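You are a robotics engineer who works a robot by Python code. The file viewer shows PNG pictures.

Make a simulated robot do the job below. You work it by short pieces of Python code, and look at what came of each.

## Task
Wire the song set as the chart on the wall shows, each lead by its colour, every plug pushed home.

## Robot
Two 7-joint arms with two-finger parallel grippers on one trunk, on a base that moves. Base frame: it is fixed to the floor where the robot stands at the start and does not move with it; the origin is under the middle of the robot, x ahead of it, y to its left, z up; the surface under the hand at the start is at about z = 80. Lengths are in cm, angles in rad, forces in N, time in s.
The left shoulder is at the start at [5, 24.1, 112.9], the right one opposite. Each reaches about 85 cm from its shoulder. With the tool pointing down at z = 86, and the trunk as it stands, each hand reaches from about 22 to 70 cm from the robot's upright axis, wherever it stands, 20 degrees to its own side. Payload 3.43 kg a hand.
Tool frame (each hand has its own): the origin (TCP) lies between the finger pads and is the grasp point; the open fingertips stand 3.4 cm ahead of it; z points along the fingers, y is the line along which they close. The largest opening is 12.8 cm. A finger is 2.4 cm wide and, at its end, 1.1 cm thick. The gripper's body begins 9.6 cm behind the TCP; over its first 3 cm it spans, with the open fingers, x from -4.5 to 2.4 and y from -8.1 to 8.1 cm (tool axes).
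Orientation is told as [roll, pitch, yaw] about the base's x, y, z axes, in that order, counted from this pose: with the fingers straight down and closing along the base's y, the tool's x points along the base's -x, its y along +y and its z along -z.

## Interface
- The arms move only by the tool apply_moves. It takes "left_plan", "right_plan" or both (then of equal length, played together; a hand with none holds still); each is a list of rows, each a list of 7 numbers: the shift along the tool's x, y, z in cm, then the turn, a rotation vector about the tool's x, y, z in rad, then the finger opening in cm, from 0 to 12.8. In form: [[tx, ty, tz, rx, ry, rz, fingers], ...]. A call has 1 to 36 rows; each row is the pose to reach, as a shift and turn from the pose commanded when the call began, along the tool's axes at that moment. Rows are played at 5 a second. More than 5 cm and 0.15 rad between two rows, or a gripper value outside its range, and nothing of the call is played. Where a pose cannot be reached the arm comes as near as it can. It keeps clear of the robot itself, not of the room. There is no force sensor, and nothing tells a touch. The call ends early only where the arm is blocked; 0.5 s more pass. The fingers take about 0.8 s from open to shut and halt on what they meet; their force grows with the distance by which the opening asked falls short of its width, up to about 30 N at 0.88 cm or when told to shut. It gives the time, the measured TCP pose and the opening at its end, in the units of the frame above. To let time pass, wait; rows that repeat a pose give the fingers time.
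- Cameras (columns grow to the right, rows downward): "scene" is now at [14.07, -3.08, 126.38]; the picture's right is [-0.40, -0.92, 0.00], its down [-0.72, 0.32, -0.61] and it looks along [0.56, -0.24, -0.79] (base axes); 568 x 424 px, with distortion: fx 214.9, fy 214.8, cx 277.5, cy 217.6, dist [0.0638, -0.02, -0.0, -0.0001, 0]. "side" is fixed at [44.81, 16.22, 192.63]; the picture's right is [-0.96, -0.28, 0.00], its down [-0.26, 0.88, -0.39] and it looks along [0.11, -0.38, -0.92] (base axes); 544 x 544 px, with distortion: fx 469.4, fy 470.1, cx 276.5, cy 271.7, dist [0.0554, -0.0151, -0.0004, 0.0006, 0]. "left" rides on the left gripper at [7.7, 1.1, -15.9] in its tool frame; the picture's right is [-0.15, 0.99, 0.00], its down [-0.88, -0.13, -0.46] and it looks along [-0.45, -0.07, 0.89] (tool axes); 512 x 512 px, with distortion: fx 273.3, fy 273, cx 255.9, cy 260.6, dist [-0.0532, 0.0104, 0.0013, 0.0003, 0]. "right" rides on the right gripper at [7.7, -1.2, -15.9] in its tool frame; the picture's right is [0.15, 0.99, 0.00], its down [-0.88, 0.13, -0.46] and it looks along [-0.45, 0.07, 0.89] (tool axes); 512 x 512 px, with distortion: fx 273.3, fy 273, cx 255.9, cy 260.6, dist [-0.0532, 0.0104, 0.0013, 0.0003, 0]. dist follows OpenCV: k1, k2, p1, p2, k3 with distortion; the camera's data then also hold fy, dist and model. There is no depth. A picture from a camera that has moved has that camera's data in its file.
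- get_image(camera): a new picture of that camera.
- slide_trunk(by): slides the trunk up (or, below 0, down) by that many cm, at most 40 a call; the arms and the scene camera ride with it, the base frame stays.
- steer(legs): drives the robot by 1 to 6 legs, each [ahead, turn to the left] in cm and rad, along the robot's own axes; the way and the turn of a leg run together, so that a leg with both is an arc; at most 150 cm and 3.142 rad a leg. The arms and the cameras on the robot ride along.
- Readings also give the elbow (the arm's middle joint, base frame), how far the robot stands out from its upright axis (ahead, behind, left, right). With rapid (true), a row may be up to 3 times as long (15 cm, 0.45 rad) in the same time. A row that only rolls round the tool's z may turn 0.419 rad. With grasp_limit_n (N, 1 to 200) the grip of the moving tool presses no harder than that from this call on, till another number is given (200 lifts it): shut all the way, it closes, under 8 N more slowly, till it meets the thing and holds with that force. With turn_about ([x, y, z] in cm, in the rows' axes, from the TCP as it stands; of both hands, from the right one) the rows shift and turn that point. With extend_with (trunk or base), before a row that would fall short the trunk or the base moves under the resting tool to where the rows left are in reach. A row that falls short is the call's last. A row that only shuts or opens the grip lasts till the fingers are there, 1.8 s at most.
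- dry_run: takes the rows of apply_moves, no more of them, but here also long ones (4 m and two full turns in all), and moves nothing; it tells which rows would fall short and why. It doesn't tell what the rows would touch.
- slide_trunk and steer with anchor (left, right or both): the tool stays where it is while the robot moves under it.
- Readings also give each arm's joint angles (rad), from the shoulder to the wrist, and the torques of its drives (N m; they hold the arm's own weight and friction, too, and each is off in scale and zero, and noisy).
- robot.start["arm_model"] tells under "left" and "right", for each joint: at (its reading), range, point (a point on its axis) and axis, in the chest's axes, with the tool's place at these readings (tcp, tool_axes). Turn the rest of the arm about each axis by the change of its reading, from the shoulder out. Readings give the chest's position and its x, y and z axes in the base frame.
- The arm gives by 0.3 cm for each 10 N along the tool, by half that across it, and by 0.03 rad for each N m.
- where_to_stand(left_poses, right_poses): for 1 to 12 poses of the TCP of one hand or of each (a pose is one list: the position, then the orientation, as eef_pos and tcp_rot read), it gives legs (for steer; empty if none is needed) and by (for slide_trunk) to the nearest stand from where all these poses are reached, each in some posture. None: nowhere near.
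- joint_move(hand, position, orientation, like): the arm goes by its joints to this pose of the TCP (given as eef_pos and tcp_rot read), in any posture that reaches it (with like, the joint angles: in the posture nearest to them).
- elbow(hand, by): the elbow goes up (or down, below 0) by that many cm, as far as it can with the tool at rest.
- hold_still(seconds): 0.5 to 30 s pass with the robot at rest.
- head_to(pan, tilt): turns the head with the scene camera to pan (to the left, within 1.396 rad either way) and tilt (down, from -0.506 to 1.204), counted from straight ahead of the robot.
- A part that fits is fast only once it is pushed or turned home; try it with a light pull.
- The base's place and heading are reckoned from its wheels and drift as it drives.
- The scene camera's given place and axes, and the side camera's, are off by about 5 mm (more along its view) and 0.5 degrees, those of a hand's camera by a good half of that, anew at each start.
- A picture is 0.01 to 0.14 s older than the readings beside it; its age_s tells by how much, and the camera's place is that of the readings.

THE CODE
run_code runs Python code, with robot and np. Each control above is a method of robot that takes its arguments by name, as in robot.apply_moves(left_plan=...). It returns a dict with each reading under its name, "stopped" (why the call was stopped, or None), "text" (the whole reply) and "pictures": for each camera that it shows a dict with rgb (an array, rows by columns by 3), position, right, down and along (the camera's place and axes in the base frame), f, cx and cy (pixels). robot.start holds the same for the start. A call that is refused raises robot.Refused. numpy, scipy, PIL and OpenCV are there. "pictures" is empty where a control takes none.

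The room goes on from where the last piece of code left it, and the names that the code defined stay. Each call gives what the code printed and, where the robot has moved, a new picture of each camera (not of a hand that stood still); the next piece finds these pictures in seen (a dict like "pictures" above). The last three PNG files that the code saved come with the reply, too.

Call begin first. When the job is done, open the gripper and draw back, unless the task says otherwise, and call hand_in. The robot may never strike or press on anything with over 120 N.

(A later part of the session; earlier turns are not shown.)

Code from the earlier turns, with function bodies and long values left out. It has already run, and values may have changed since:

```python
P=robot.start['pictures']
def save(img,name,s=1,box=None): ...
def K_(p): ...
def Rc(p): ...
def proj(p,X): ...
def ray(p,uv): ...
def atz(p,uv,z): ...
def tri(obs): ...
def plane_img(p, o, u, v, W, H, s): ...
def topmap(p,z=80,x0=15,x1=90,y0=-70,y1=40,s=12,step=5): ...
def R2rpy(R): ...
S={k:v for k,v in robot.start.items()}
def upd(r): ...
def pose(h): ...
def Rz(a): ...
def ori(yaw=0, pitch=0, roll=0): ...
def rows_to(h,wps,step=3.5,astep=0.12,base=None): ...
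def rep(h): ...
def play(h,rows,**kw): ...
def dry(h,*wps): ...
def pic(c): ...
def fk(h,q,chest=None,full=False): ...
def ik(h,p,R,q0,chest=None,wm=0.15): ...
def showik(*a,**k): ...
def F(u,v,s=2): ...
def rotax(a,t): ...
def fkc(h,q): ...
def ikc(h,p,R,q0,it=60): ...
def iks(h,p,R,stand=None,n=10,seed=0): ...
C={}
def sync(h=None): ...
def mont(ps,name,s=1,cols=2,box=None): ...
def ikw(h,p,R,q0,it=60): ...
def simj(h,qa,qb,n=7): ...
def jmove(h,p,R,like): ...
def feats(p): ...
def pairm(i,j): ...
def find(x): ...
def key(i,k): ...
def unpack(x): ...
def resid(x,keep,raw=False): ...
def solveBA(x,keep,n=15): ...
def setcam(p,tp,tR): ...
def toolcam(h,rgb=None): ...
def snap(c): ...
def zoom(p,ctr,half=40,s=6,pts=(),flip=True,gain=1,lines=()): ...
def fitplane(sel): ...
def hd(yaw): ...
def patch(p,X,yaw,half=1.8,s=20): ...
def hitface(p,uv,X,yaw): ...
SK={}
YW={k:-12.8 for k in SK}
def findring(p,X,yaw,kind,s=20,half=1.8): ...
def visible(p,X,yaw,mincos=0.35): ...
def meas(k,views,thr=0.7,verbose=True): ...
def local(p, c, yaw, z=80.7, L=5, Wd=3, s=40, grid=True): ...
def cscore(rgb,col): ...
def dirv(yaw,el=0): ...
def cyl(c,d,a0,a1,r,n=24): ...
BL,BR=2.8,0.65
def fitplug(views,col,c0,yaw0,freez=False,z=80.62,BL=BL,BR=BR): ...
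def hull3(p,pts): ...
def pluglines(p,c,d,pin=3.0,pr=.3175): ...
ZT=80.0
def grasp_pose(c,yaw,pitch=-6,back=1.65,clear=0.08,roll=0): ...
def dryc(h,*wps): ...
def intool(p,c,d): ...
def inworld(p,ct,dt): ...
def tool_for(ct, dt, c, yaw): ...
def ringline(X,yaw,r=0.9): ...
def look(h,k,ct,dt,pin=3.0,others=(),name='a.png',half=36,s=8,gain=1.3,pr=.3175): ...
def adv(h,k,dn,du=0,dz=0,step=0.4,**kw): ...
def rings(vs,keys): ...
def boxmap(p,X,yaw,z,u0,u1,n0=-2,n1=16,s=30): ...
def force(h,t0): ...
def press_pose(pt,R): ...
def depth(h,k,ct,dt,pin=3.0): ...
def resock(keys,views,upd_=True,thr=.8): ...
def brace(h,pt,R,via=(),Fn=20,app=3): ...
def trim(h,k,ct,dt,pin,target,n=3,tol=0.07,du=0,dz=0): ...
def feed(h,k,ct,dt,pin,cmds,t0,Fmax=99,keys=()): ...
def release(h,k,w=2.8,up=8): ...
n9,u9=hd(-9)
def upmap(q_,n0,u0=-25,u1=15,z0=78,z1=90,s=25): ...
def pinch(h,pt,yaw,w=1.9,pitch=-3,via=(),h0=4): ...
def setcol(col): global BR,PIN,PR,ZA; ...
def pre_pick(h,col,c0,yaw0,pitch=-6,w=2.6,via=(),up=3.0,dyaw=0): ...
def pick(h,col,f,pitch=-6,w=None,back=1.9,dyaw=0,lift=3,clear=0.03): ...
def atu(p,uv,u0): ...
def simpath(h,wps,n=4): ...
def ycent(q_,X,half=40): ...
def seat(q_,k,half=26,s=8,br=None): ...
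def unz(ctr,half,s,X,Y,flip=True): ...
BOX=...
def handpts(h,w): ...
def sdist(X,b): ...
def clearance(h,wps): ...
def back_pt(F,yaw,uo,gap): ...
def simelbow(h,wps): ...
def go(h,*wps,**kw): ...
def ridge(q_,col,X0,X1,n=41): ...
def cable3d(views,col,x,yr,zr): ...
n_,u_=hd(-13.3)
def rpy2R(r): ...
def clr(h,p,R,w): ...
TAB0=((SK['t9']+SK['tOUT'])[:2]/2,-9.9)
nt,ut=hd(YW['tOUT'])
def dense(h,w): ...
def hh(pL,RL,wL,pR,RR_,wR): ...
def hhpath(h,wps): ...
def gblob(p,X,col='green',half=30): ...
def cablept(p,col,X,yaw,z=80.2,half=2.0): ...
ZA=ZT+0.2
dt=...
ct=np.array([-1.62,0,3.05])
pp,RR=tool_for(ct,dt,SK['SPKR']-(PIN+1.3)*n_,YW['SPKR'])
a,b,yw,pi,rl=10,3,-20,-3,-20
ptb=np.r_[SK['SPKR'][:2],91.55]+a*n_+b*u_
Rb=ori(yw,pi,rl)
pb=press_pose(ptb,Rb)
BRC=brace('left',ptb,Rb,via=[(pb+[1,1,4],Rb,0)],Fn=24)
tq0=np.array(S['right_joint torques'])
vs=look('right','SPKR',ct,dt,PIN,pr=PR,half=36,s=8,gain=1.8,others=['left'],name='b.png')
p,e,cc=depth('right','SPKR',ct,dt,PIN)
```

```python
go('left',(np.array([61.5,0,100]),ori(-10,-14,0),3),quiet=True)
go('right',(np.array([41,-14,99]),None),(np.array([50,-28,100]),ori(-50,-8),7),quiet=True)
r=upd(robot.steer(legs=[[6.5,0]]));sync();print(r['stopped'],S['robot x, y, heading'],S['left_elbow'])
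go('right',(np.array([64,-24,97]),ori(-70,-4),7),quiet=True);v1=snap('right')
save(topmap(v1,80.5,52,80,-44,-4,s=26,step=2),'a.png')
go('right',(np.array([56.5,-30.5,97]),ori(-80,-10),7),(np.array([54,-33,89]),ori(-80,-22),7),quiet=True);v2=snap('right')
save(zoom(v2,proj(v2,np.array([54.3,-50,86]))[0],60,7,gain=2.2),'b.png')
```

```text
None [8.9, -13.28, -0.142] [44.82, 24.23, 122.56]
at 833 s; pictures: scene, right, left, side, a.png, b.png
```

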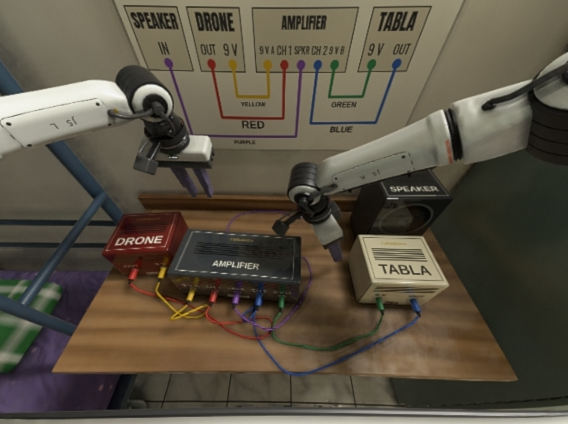

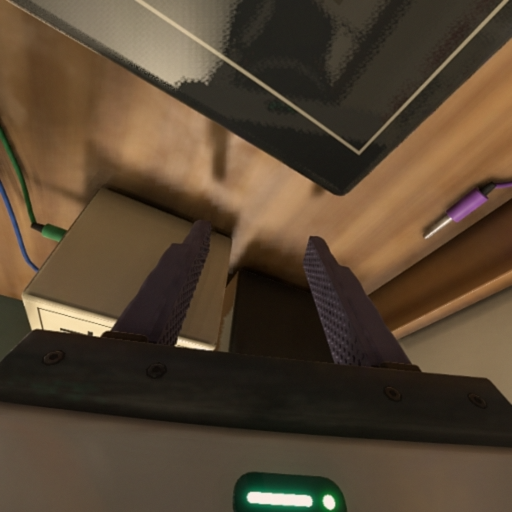

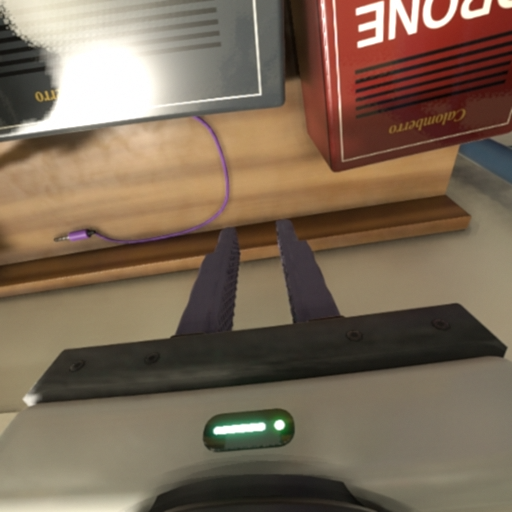

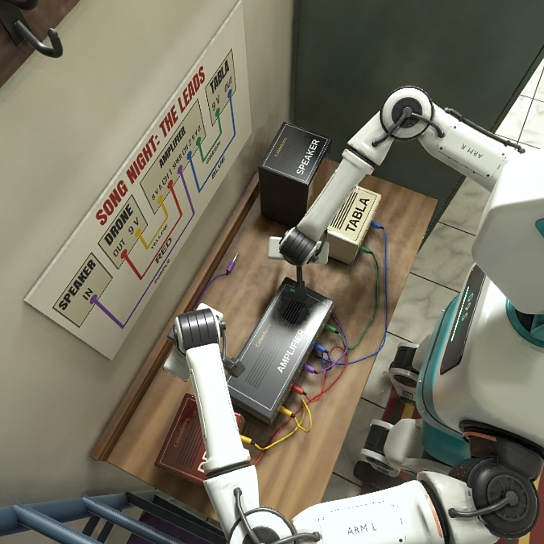

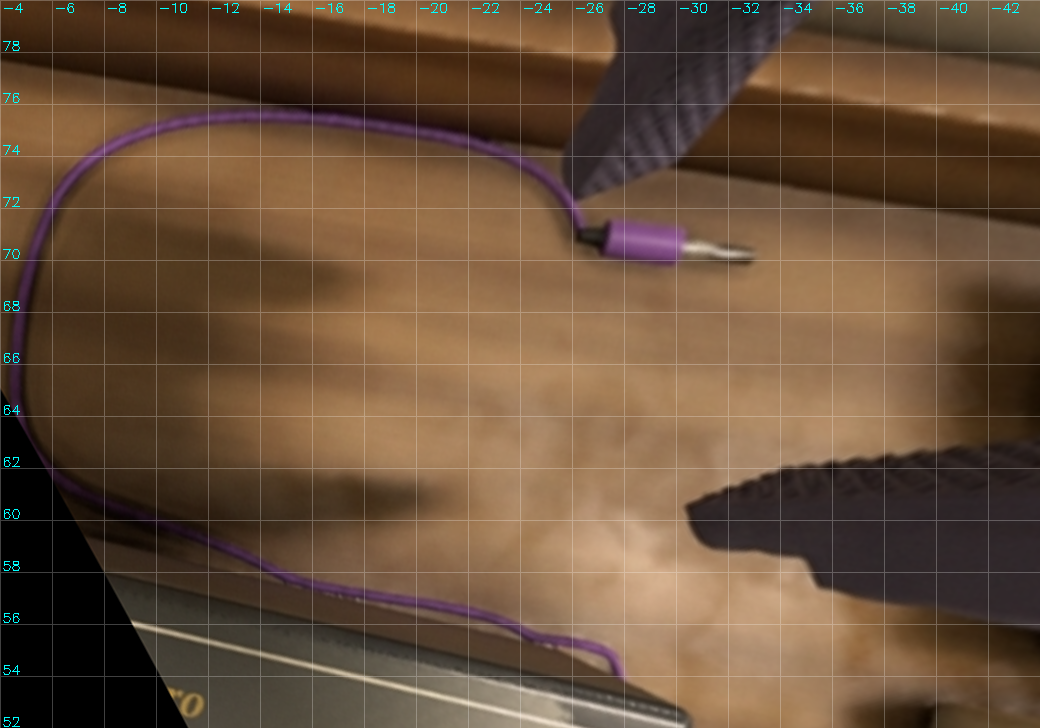

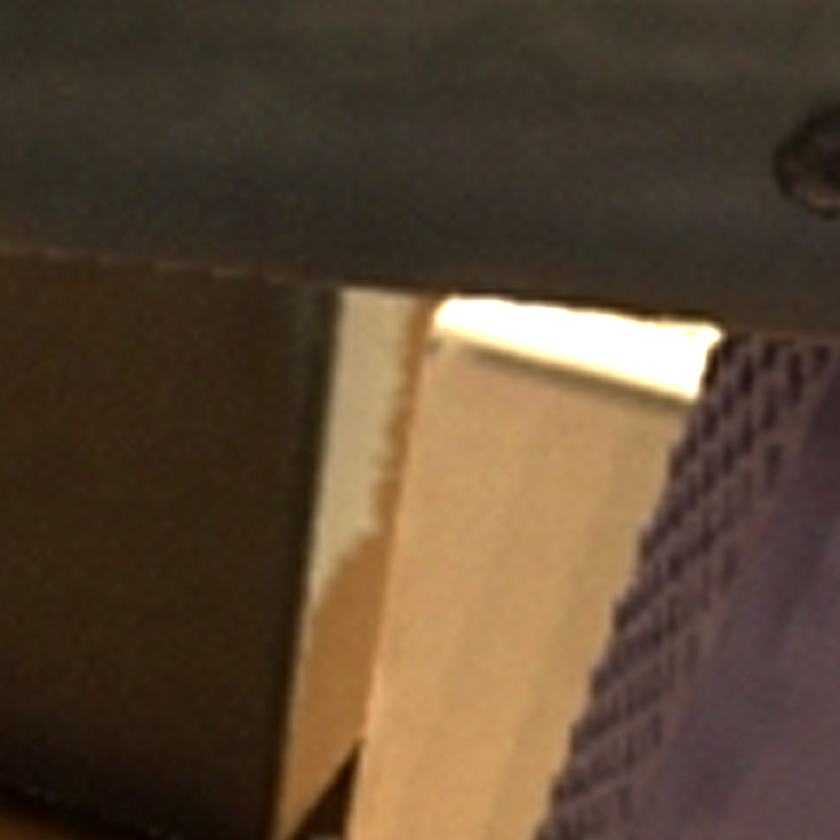

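```python
setcol('purple');f2=fitplug([v1],'purple',[70.6,-30.2],-96.5,z=ZA+.05,BR=BR);print(f2,f2[0]@n9)
g=np.r_[f2[0][:2],ZA]-1.5*dirv(f2[1])
def lowpose(g,R,w,clear=0.05):
    low=min((R@np.array([a,b,3.4]))[2] for a in(-1.2,1.2) for b in(-w/2-1.1,w/2+1.1))
    z=ZT+clear-low;t=(g[2]-z)/R[2,2];return g-t*R[:,2],t
for rl in(13,15,17,19):
    RR=ori(f2[1],0,rl);pp,t=lowpose(g,RR,2.3,0);print(rl,pp,round(t,2),clr('right',pp,RR,2.3),clr('right',pp-4*RR[:,2],RR,2.3))
```

```text
(array([ 70.4443, -30.0138,  80.7   ]), np.float64(-97.1513751272542), np.float64(0.118), 1) 74.27215610297118
13 [ 69.9051 -28.4343  83.819 ] 3.25 {'wall': 0.52, 'rail': 1.21, 'table': np.float64(0.0)} {'wall': 1.42, 'rail': 2.11, 'table': np.float64(3.9)}
15 [ 69.7758 -28.4181  83.8665] 3.33 {'wall': 1.04, 'rail': 1.25, 'table': np.float64(0.0)} {'wall': 2.07, 'rail': 2.28, 'table': np.float64(3.86)}
17 [ 69.6423 -28.4014  83.9093] 3.41 {'wall': 1.57, 'rail': 1.29, 'table': np.float64(0.0)} {'wall': 2.74, 'rail': 2.46, 'table': np.float64(3.83)}
19 [ 69.5045 -28.3841  83.9473] 3.49 {'amp': 3.75, 'wall': 2.11, 'rail': 1.34, 'table': np.float64(0.0)} {'wall': 3.41, 'rail': 2.64, 'table': np.float64(3.78)}
at 833 s; pictures: none, as the robot has not moved
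```

```python
RR=ori(f2[1],0,14.5);pp,t=lowpose(g,RR,2.4,0.0)
go('right',(np.array([57,-30,97]),ori(-85,-8),2.4),(pp-9*RR[:,2],RR,2.4),(pp-2.5*RR[:,2],RR),quiet=True)
p=snap('right');e=p['tcp'][0]-(pp-2.5*RR[:,2]);print(e)
f3=fitplug([p],'purple',f2[0],f2[1],z=ZA+.05,BR=BR);print(f3)
g=np.r_[f3[0][:2],ZA]-1.5*dirv(f3[1]);pp,t=lowpose(g,RR,2.4,0.0)
go('right',(pp-0.8*e,RR),step=.7,minc=0.4,quiet=True);p1=snap('right')
go('right',(None,None,0),check=False,hold=1);p2=snap('right')
save(np.hstack([zoom(q_,proj(q_,f3[0])[0],42,6,lines=pluglines(q_,f3[0],dirv(f3[1]),PIN,PR)) for q_ in(p1,p2)]),'a.png')
```

```text
[ 0.0879 -0.0713  0.0816]
(array([ 70.3775, -30.1208,  80.7   ]), np.float64(-97.33296732257674), np.float64(0.109), 1)
right pos [ 69.82 -28.51  83.95] rpy [ 14.67   0.11 -97.4 ] w 1.29 q [ 1.5   0.08 -2.07  0.91 -1.52  0.96 -0.69] elb [40.72, -42.58, 118.68] t 837.6
at 838 s; pictures: scene, right, side, a.png
```

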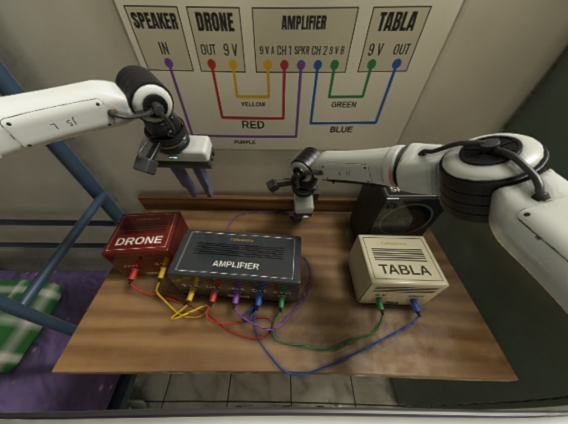

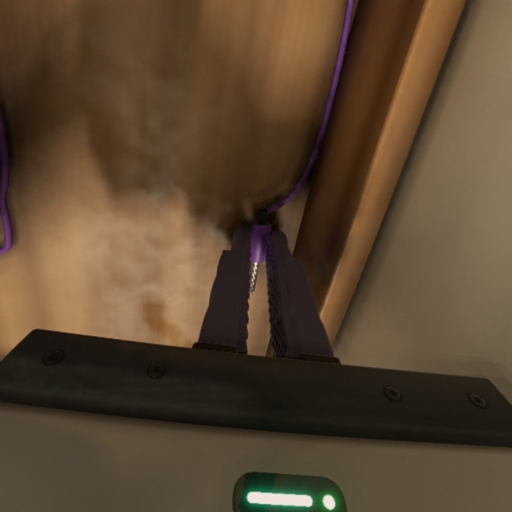

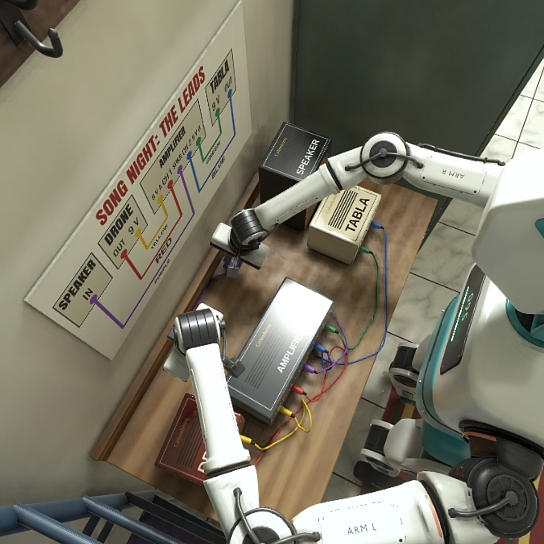

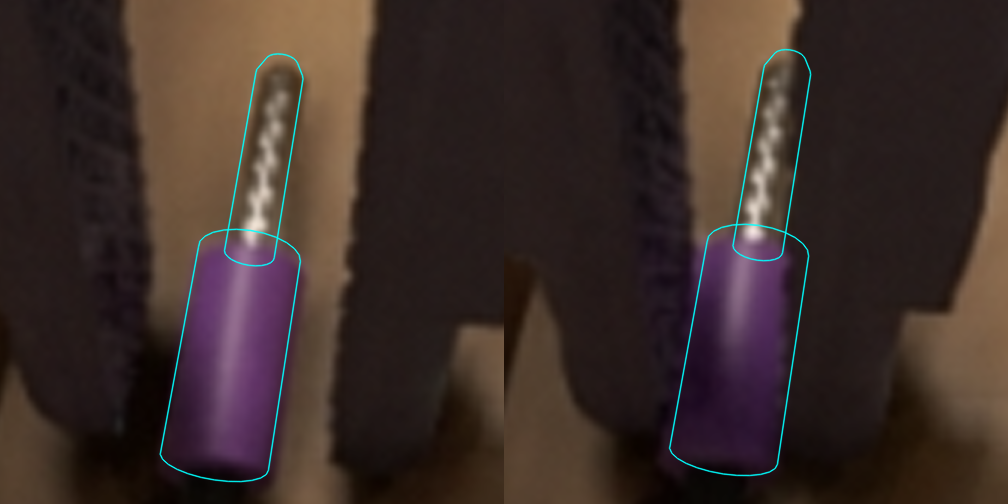

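```python
tp,tR=pose('right');gl=tR.T@(g-tp);print(gl)
def place(gw,R): return gw-R@gl,R
g2=np.array([63.5,-28.5,ZA])
go('right',place(g+[-2,0,0.6],RR),place(g2+[1.5,0,0.7],ori(-90,0,6)),place(g2+[0,0,0.6],ori(-82,0,0)),place(g2+[0,0,0.05],ori(-82,0,0)),step=.8,hold=2,minc=.3)
go('right',(None,None,2.2),check=False,hold=4,quiet=True)
go('right',(C['right'][0]+[0,0,5],None,None),(np.array([62,-26,94]),ori(-80,-6),7),hold=3,quiet=True)
v1=snap('right')
save(topmap(v1,80.5,52,80,-44,-4,s=26,step=2),'a.png')
```

```text
[-0.0321 -0.1018  3.3845]
right pos [ 63.34 -28.28  84.04] rpy [ -0.29   0.06 -82.1 ] w 1.29 q [ 1.53  0.11 -2.06  0.96 -1.3   1.15 -1.05] elb [40.62, -43.92, 119.43] t 840.2
at 844 s; pictures: scene, right, side, a.png
```

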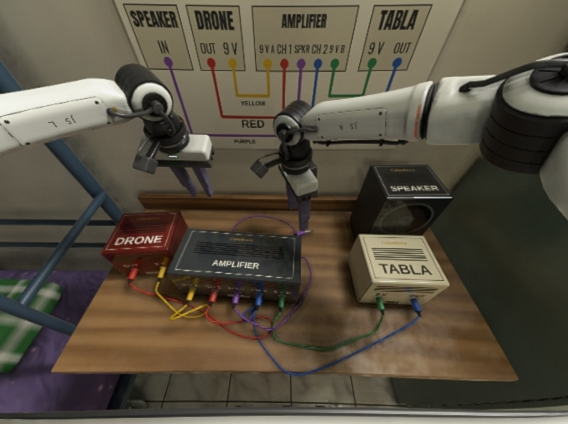

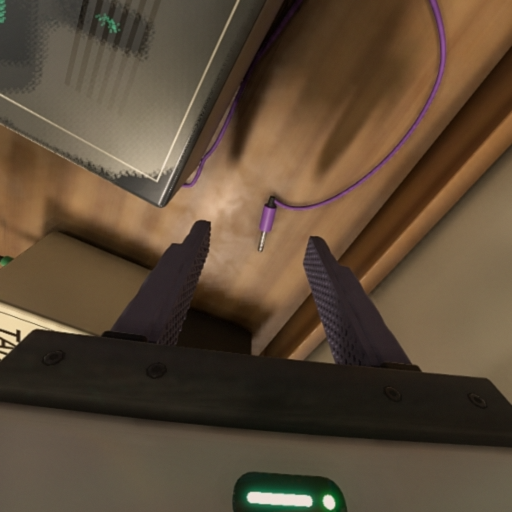

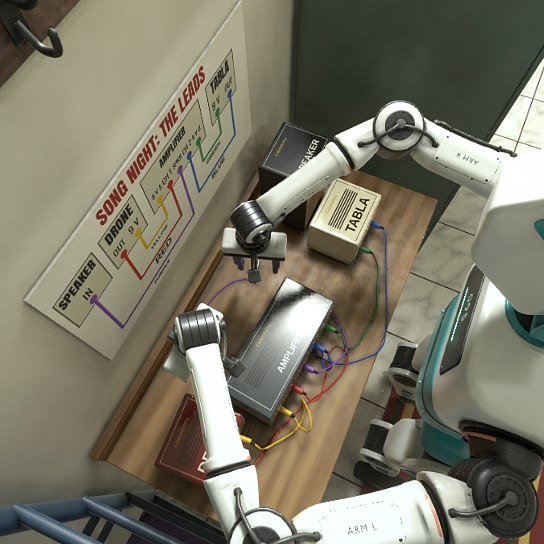

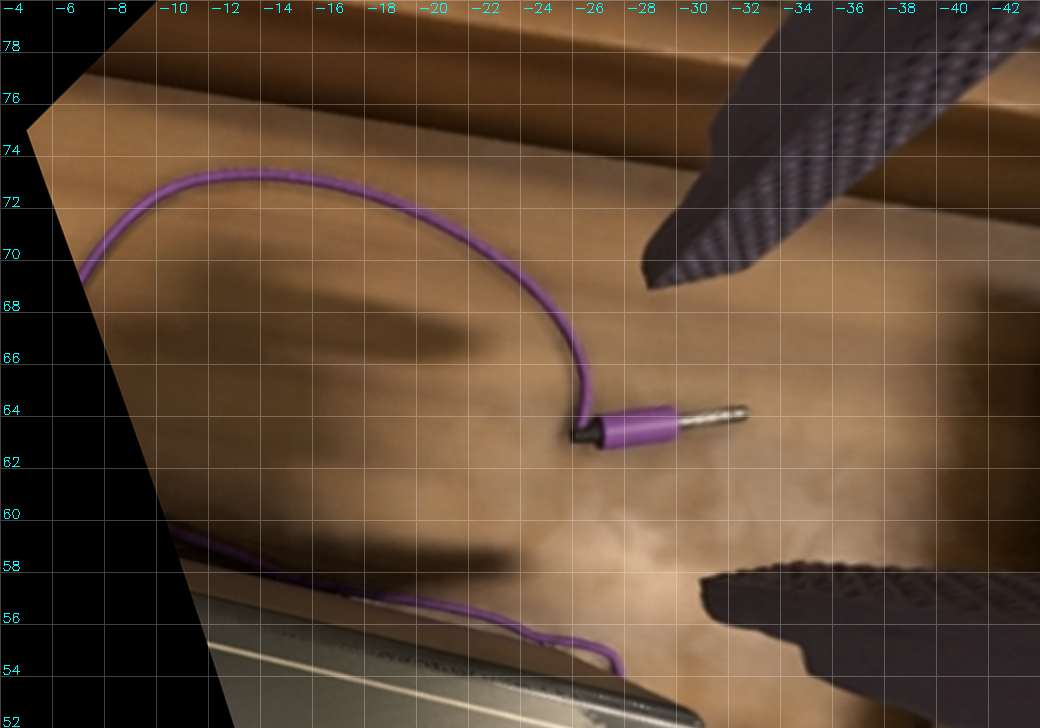

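```python
go('right',(np.array([60,-28,100]),ori(-80,-6),7),(np.array([54,-33,106]),ori(-80,-4),7),quiet=True)
r=upd(robot.steer(legs=[[-6.5,0]]));sync()
go('left',(np.array([51,-5,101]),ori(-15,-6,-5)),quiet=True)
r=upd(robot.steer(legs=[[0,-0.36]],anchor='both'));sync();print(r['stopped'],S['robot x, y, heading'],S['left_elbow'],S['right_elbow'])
go('right',(np.array([45,-40,110]),ori(-45,-10),9),(np.array([47,-48,111]),ori(-10,-16),10),quiet=True)
v1=snap('right');ps=snap('side')
SPK0=(np.array([54.3,-50.9]),-7.5)
save(np.hstack([boxmap(q_,SPK0[0],SPK0[1],102.6,-10,10,s=26) for q_ in(v1,ps,P['side'])]),'a.png')
save(np.hstack([boxmap(q_,TAB0[0],TAB0[1],92.1,-10,10,s=26) for q_ in(v1,ps,P['side'])]),'b.png')
```

```text
None [2.33, -11.96, -0.502] [41.82, 26.56, 122.88] [22.04, -47.03, 131.87]
at 855 s; pictures: scene, right, left, side, a.png, b.png
```

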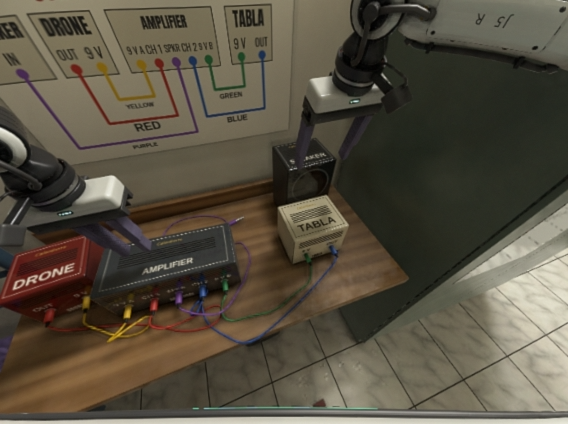

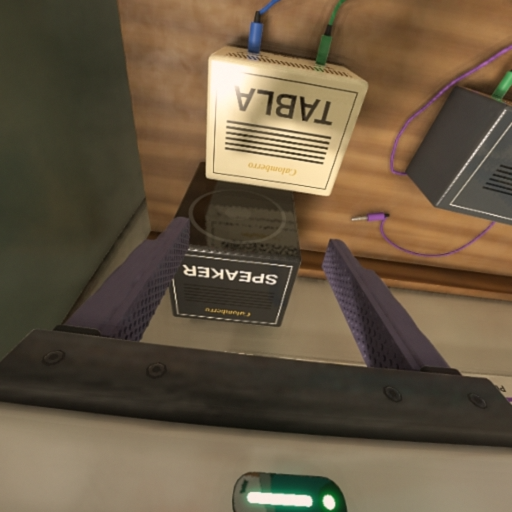

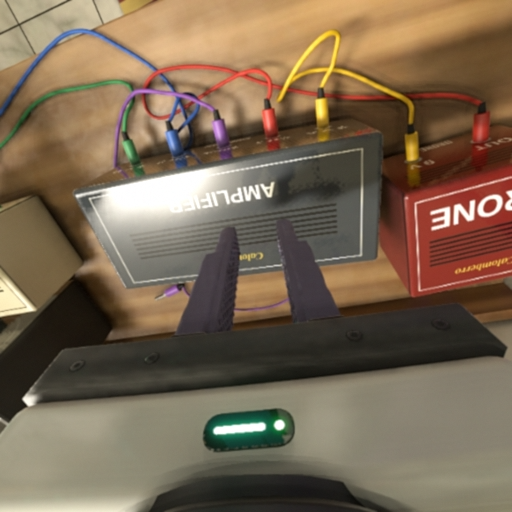

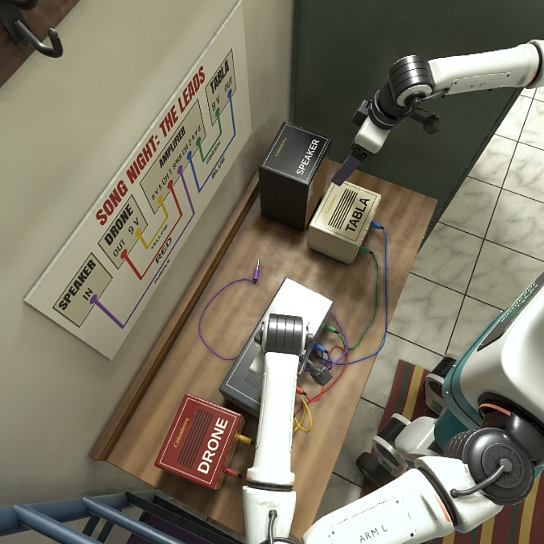

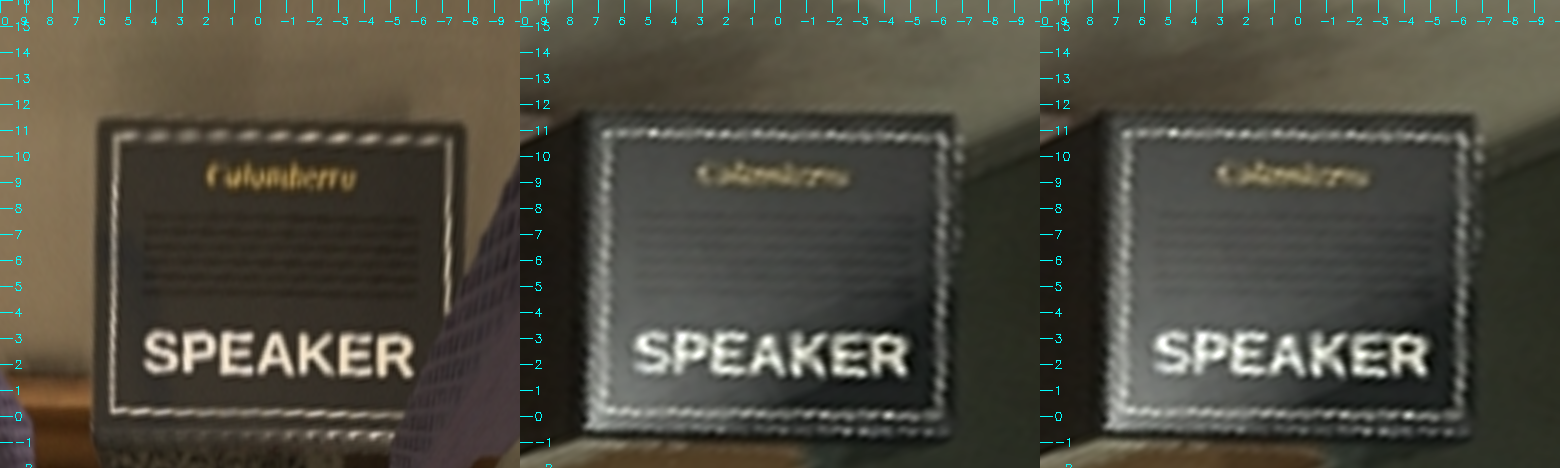

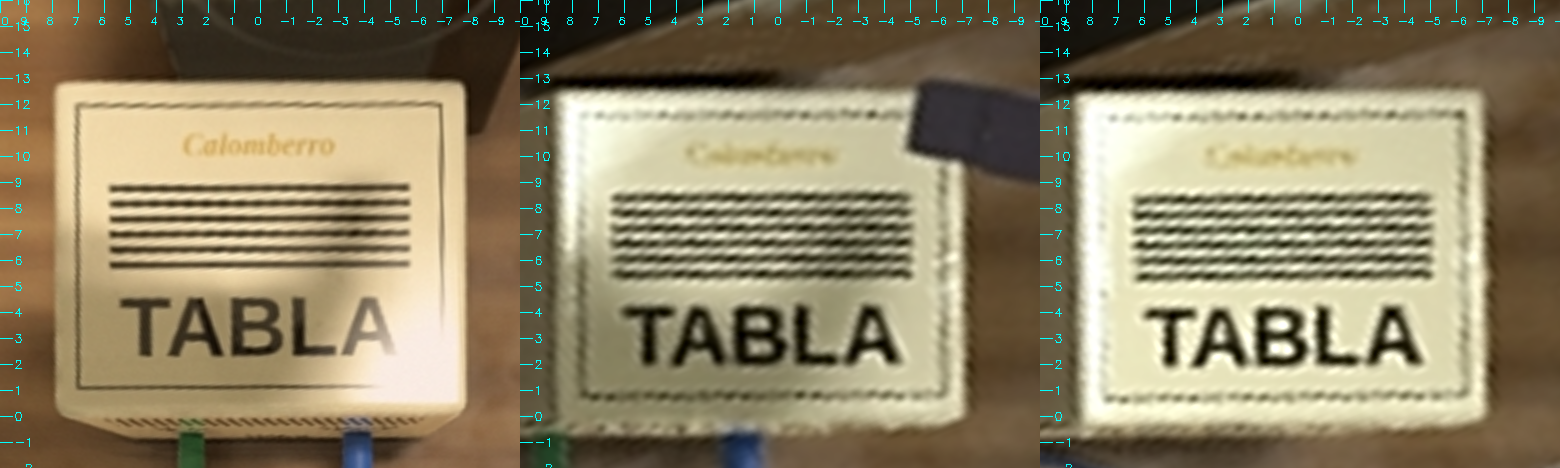

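```python
BOX['spk']=[np.array([54.5,-52.0]),-8.3,15.4,13.2,80,102.0];SPK0=(np.array([54.5,-52.0]),-8.3)
TT=v1
def tipat(X,R): return np.array(X)-3.4*R[:,2],R
Rp=ori(-99.9,7,0)
c_r=np.r_[TAB0[0],81.8]+7.0*nt-7.85*ut   # on right face
st=tipat(c_r-2.4*ut,Rp);print(st[0],clr('right',*st,6))
wps=[(np.array([42,-50,108]),ori(-50,-6),6),(st[0]+[-1,-0.5,16],Rp,6),(st[0]+[0,-0.3,6],Rp),st]
E=simelbow('right',wps);print([round(sdist(E[:,0],BOX[k]).min(),1) for k in('cab','spk')],dryc('right',*wps),{k:round(v,1) for k,v in clearance('right',wps).items() if v<6})
go('right',*wps,step=2.0);p=snap('right')
```

```text
[ 43.9528 -57.308   85.1747] {'tabla': 1.21, 'spk': 2.04, 'table': np.float64(1.65)}
[np.float64(11.0), np.float64(41.7)] every row is in reach {'tabla': np.float64(1.2), 'spk': np.float64(2.0), 'table': np.float64(2.5)}
right pos [ 43.73 -57.41  85.11] rpy [  0.06   6.93 -99.75] w 5.97 q [ 1.48  0.41 -1.91  0.95 -1.29  1.19 -1.42] elb [14.97, -58.88, 118.84] t 860.7
at 861 s; pictures: scene, right, side
```

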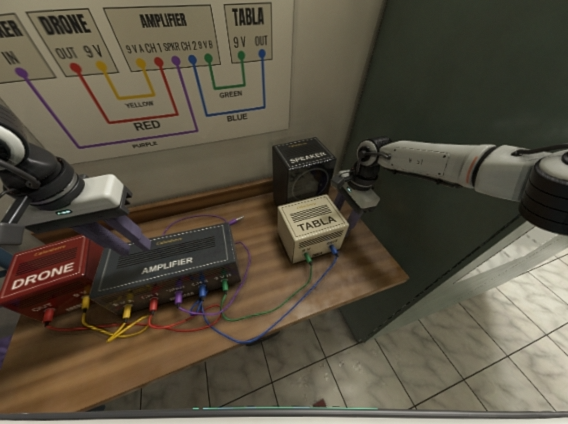

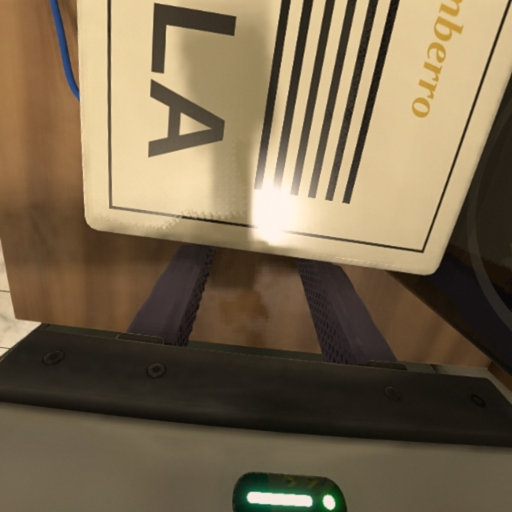

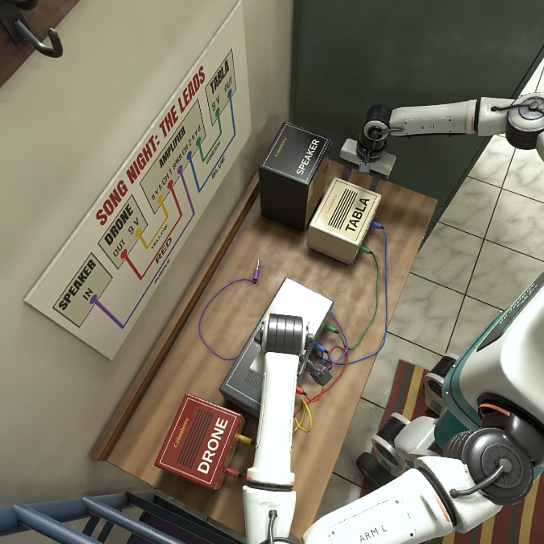

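```python
tq0=np.array(S['right_joint torques'])
dpush=ut-0.25*nt
go('right',(C['right'][0]+1.1*ut,None),step=.4,check=False,quiet=True)
for i in range(4):
    go('right',(C['right'][0]+0.75*dpush,None),step=.3,check=False,quiet=True);F=force('right',tq0)
    print(np.round([(pose('right')[0]-st[0])@nt,(pose('right')[0]-st[0])@ut],2),'F n,u,z',np.round([F@nt,F@ut,F[2]],1))
    if F@ut>16: break
ps=snap('side');p=snap('right')
save(np.hstack([boxmap(q_,TAB0[0],TAB0[1],92.1,-10,18,-5,15,s=24) for q_ in(p,ps)]),'b.png')
```

```text
[-0.31  1.17] F n,u,z [-0.5  8.   0.9]
[-0.48  1.87] F n,u,z [-0.6 11.1  0.2]
[-0.85  2.42] F n,u,z [-0.5 11.3  0.6]
[-0.93  3.26] F n,u,z [-0.5 11.5  0.8]
at 866 s; pictures: scene, right, side, b.png
```

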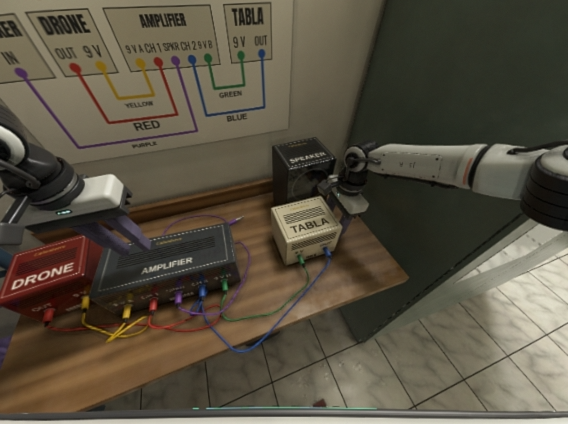

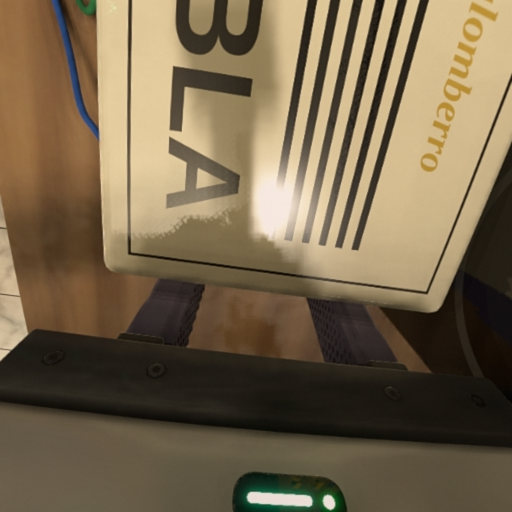

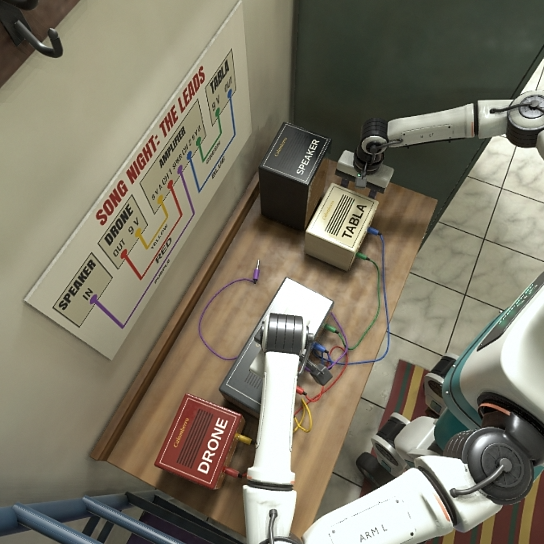

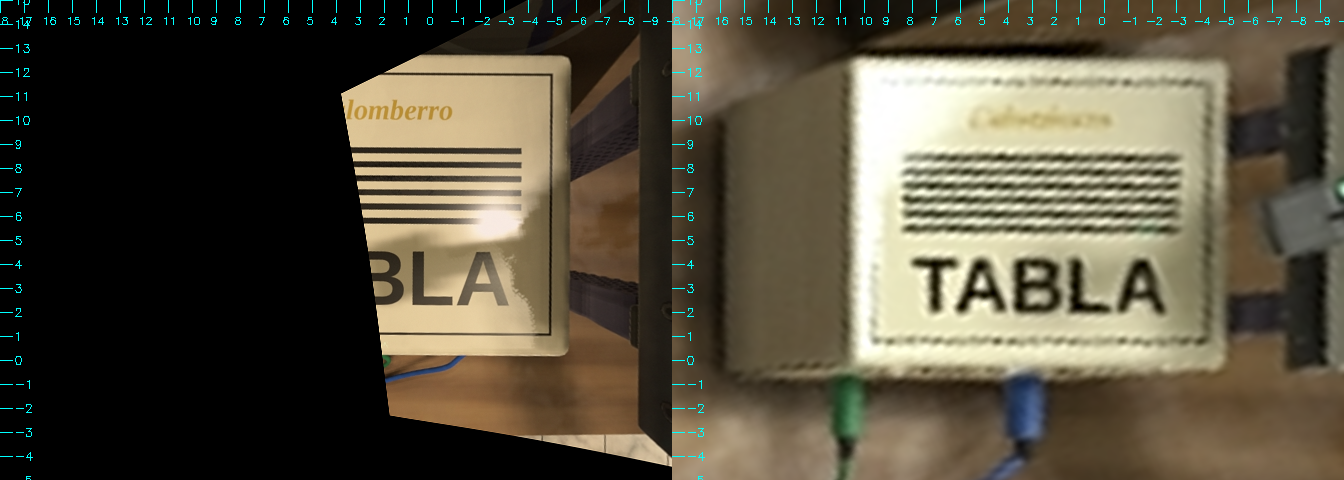

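```python
for i in range(4):
    go('right',(C['right'][0]+1.55*ut+0.1*nt,None),step=.35,check=False,quiet=True);F=force('right',tq0)
    print(np.round([(pose('right')[0]-st[0])@nt,(pose('right')[0]-st[0])@ut],2),'F n,u,z',np.round([F@nt,F@ut,F[2]],1))
    if F@ut>18: break
go('right',(C['right'][0]-2.2*ut,None),step=.7,check=False,quiet=True)
BOX['tabla'][0]=TAB0[0]+8.3*ut[:2]
go('right',(C['right'][0]+[-1,0,14],None),quiet=True)
go('right',(np.array([44,-46,104]),ori(-40,-12),9),(np.array([45,-50,100]),ori(-10,-22),9),quiet=True)
ps=snap('side');p=snap('right')
save(np.hstack([boxmap(q_,TAB0[0],TAB0[1],92.1,-6,20,-5,15,s=24) for q_ in(p,ps)]),'b.png')
```

```text
[-0.68  4.82] F n,u,z [-0.6 11.5  0.4]
[-0.73  6.32] F n,u,z [-0.4 11.8  0. ]
[-0.43  7.86] F n,u,z [-0.5 11.4  0.1]
[-0.35  9.43] F n,u,z [-0.6 11.2  0.7]
at 879 s; pictures: scene, right, side, b.png
```

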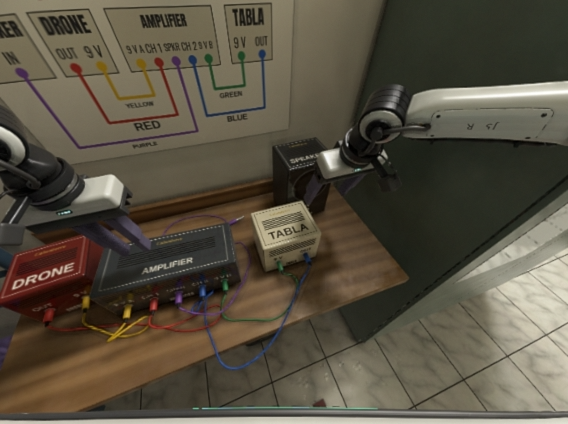

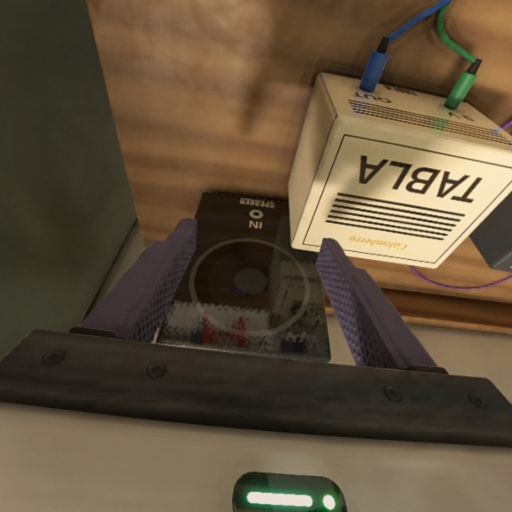

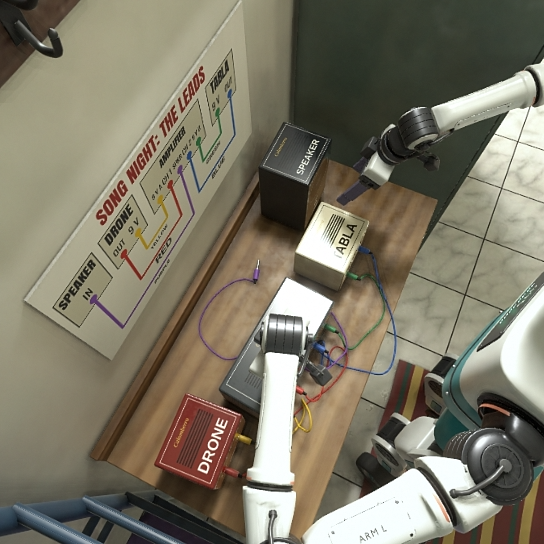

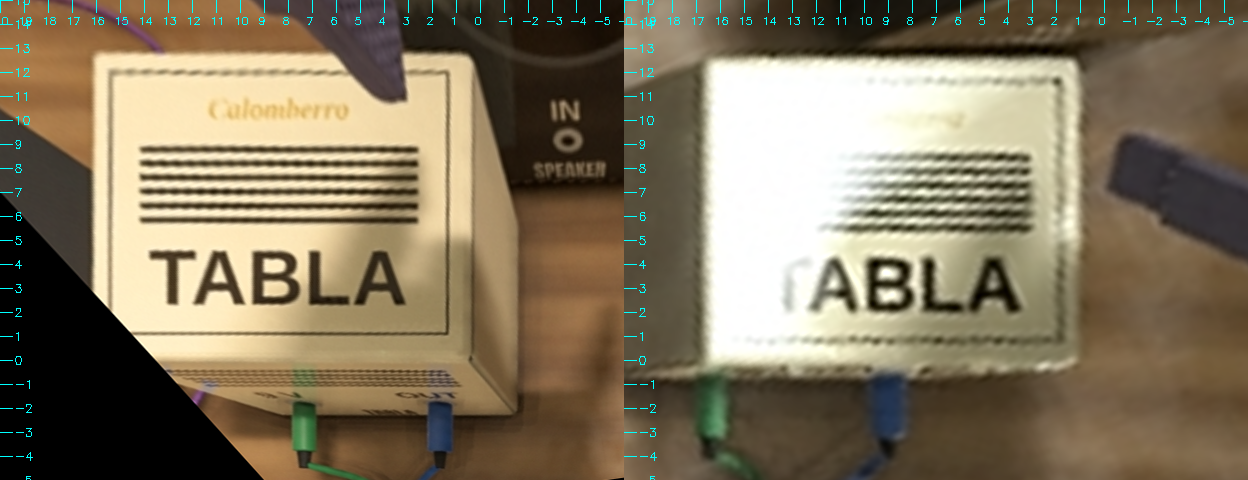

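```python
SK['IN']=np.r_[SPK0[0],84.0];YW['IN']=-8.3
SV=[p]
for ps_,yw,pt_,w in (([45,-53,93],-5,-28,6),([46,-56,90],15,-25,6),([47,-57,90],30,-20,6),([47,-53,88.5],-5,-22,5),([44,-52,88],-9,-40,5)):
    try:
        go('right',(np.array(ps_,float),ori(yw,pt_),w),quiet=True);SV.append(snap('right'));print(S['right_elbow'])
    except RuntimeError as e: print(ps_,e)
obs=meas('IN',SV)
save(np.hstack([zoom(q_,proj(q_,SK['IN'])[0],20,6,gain=1.6,lines=[ringline(SK['IN'],YW['IN'])]) for q_ in SV]),'a.png')
save(np.hstack([boxmap(q_,SK['IN'],YW['IN'],80.0,-10,8,-6,4,s=40) for q_ in (SV[0],SV[-1])]),'b.png')
```

```text
CLEARANCE right {'tabla': -0.0}
[45, -53, 93] clearance
CLEARANCE right {'tabla': 0.6}
[46, -56, 90] clearance
DRY: right hand would fall short: row 2, 3 (row 2: joint 7 at its end (1 is at the shoulder); short by 1.4 cm and 0.087 rad; another posture of the arm reaches the last pose; with extend_with the robot looks for a place from which the rows are in reach)
[47, -57, 90] out of reach
CLEARANCE right {'tabla': -0.6}
[47, -53, 88.5] clearance
CLEARANCE right {'tabla': -0.9}
[44, -52, 88] clearance
IN few 0
at 879 s; pictures: scene, side, a.png, b.png
```

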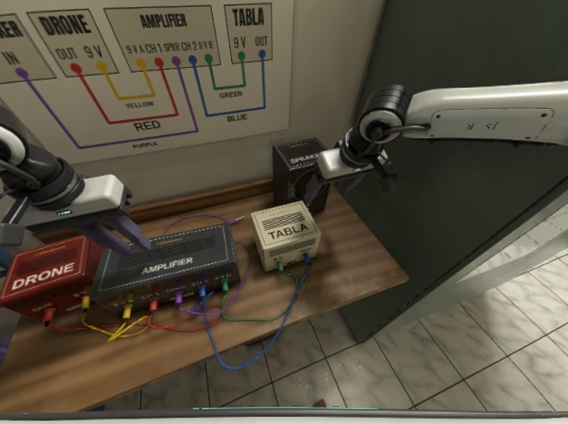

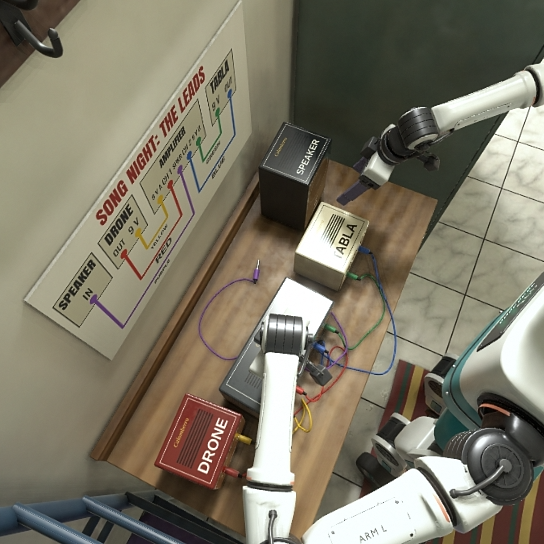

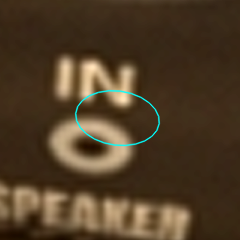

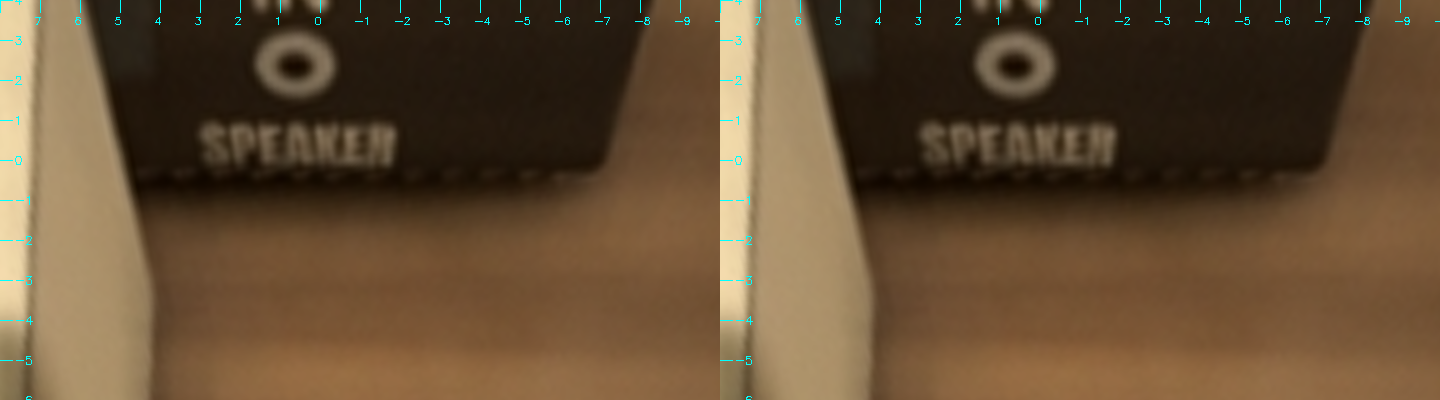

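```python
ns,us=hd(-8.3);SK['IN']=np.r_[SPK0[0],84.0]+0.5*us-0.5*ns
go('right',(np.array([45,-53,100]),None,5),quiet=True);SV=[p,snap('right')]
for ps_,yw,pt_,w in (([45,-53.5,93],-5,-28,5),([46,-55,90],12,-25,5),([47.5,-53.5,88.5],-5,-20,4.5),([45,-52.6,90],-9,-38,4.5),([46,-54,91],-25,-22,4.5)):
    try:
        go('right',(np.array(ps_,float),ori(yw,pt_),w),quiet=True);SV.append(snap('right'));print(S['right_elbow'])
    except RuntimeError as e: print(ps_,e)
obs=meas('IN',SV)
save(np.hstack([zoom(q_,proj(q_,SK['IN'])[0],20,5,gain=1.6,lines=[ringline(SK['IN'],YW['IN'])]) for q_ in SV]),'a.png')
save(np.hstack([boxmap(q_,SK['IN'],YW['IN'],80.0,-10,8,-6,4,s=40) for q_ in (SV[1],SV[3])]),'b.png')
```

```text
[7.58, -63.95, 123.79]
[8.57, -63.3, 121.79]
[12.73, -61.14, 121.79]
[7.58, -64.24, 121.36]
[12.29, -61.41, 123.34]
IN [ 53.85 -51.45  83.84] 6 rms px 0.32
at 885 s; pictures: scene, right, side, a.png, b.png
```

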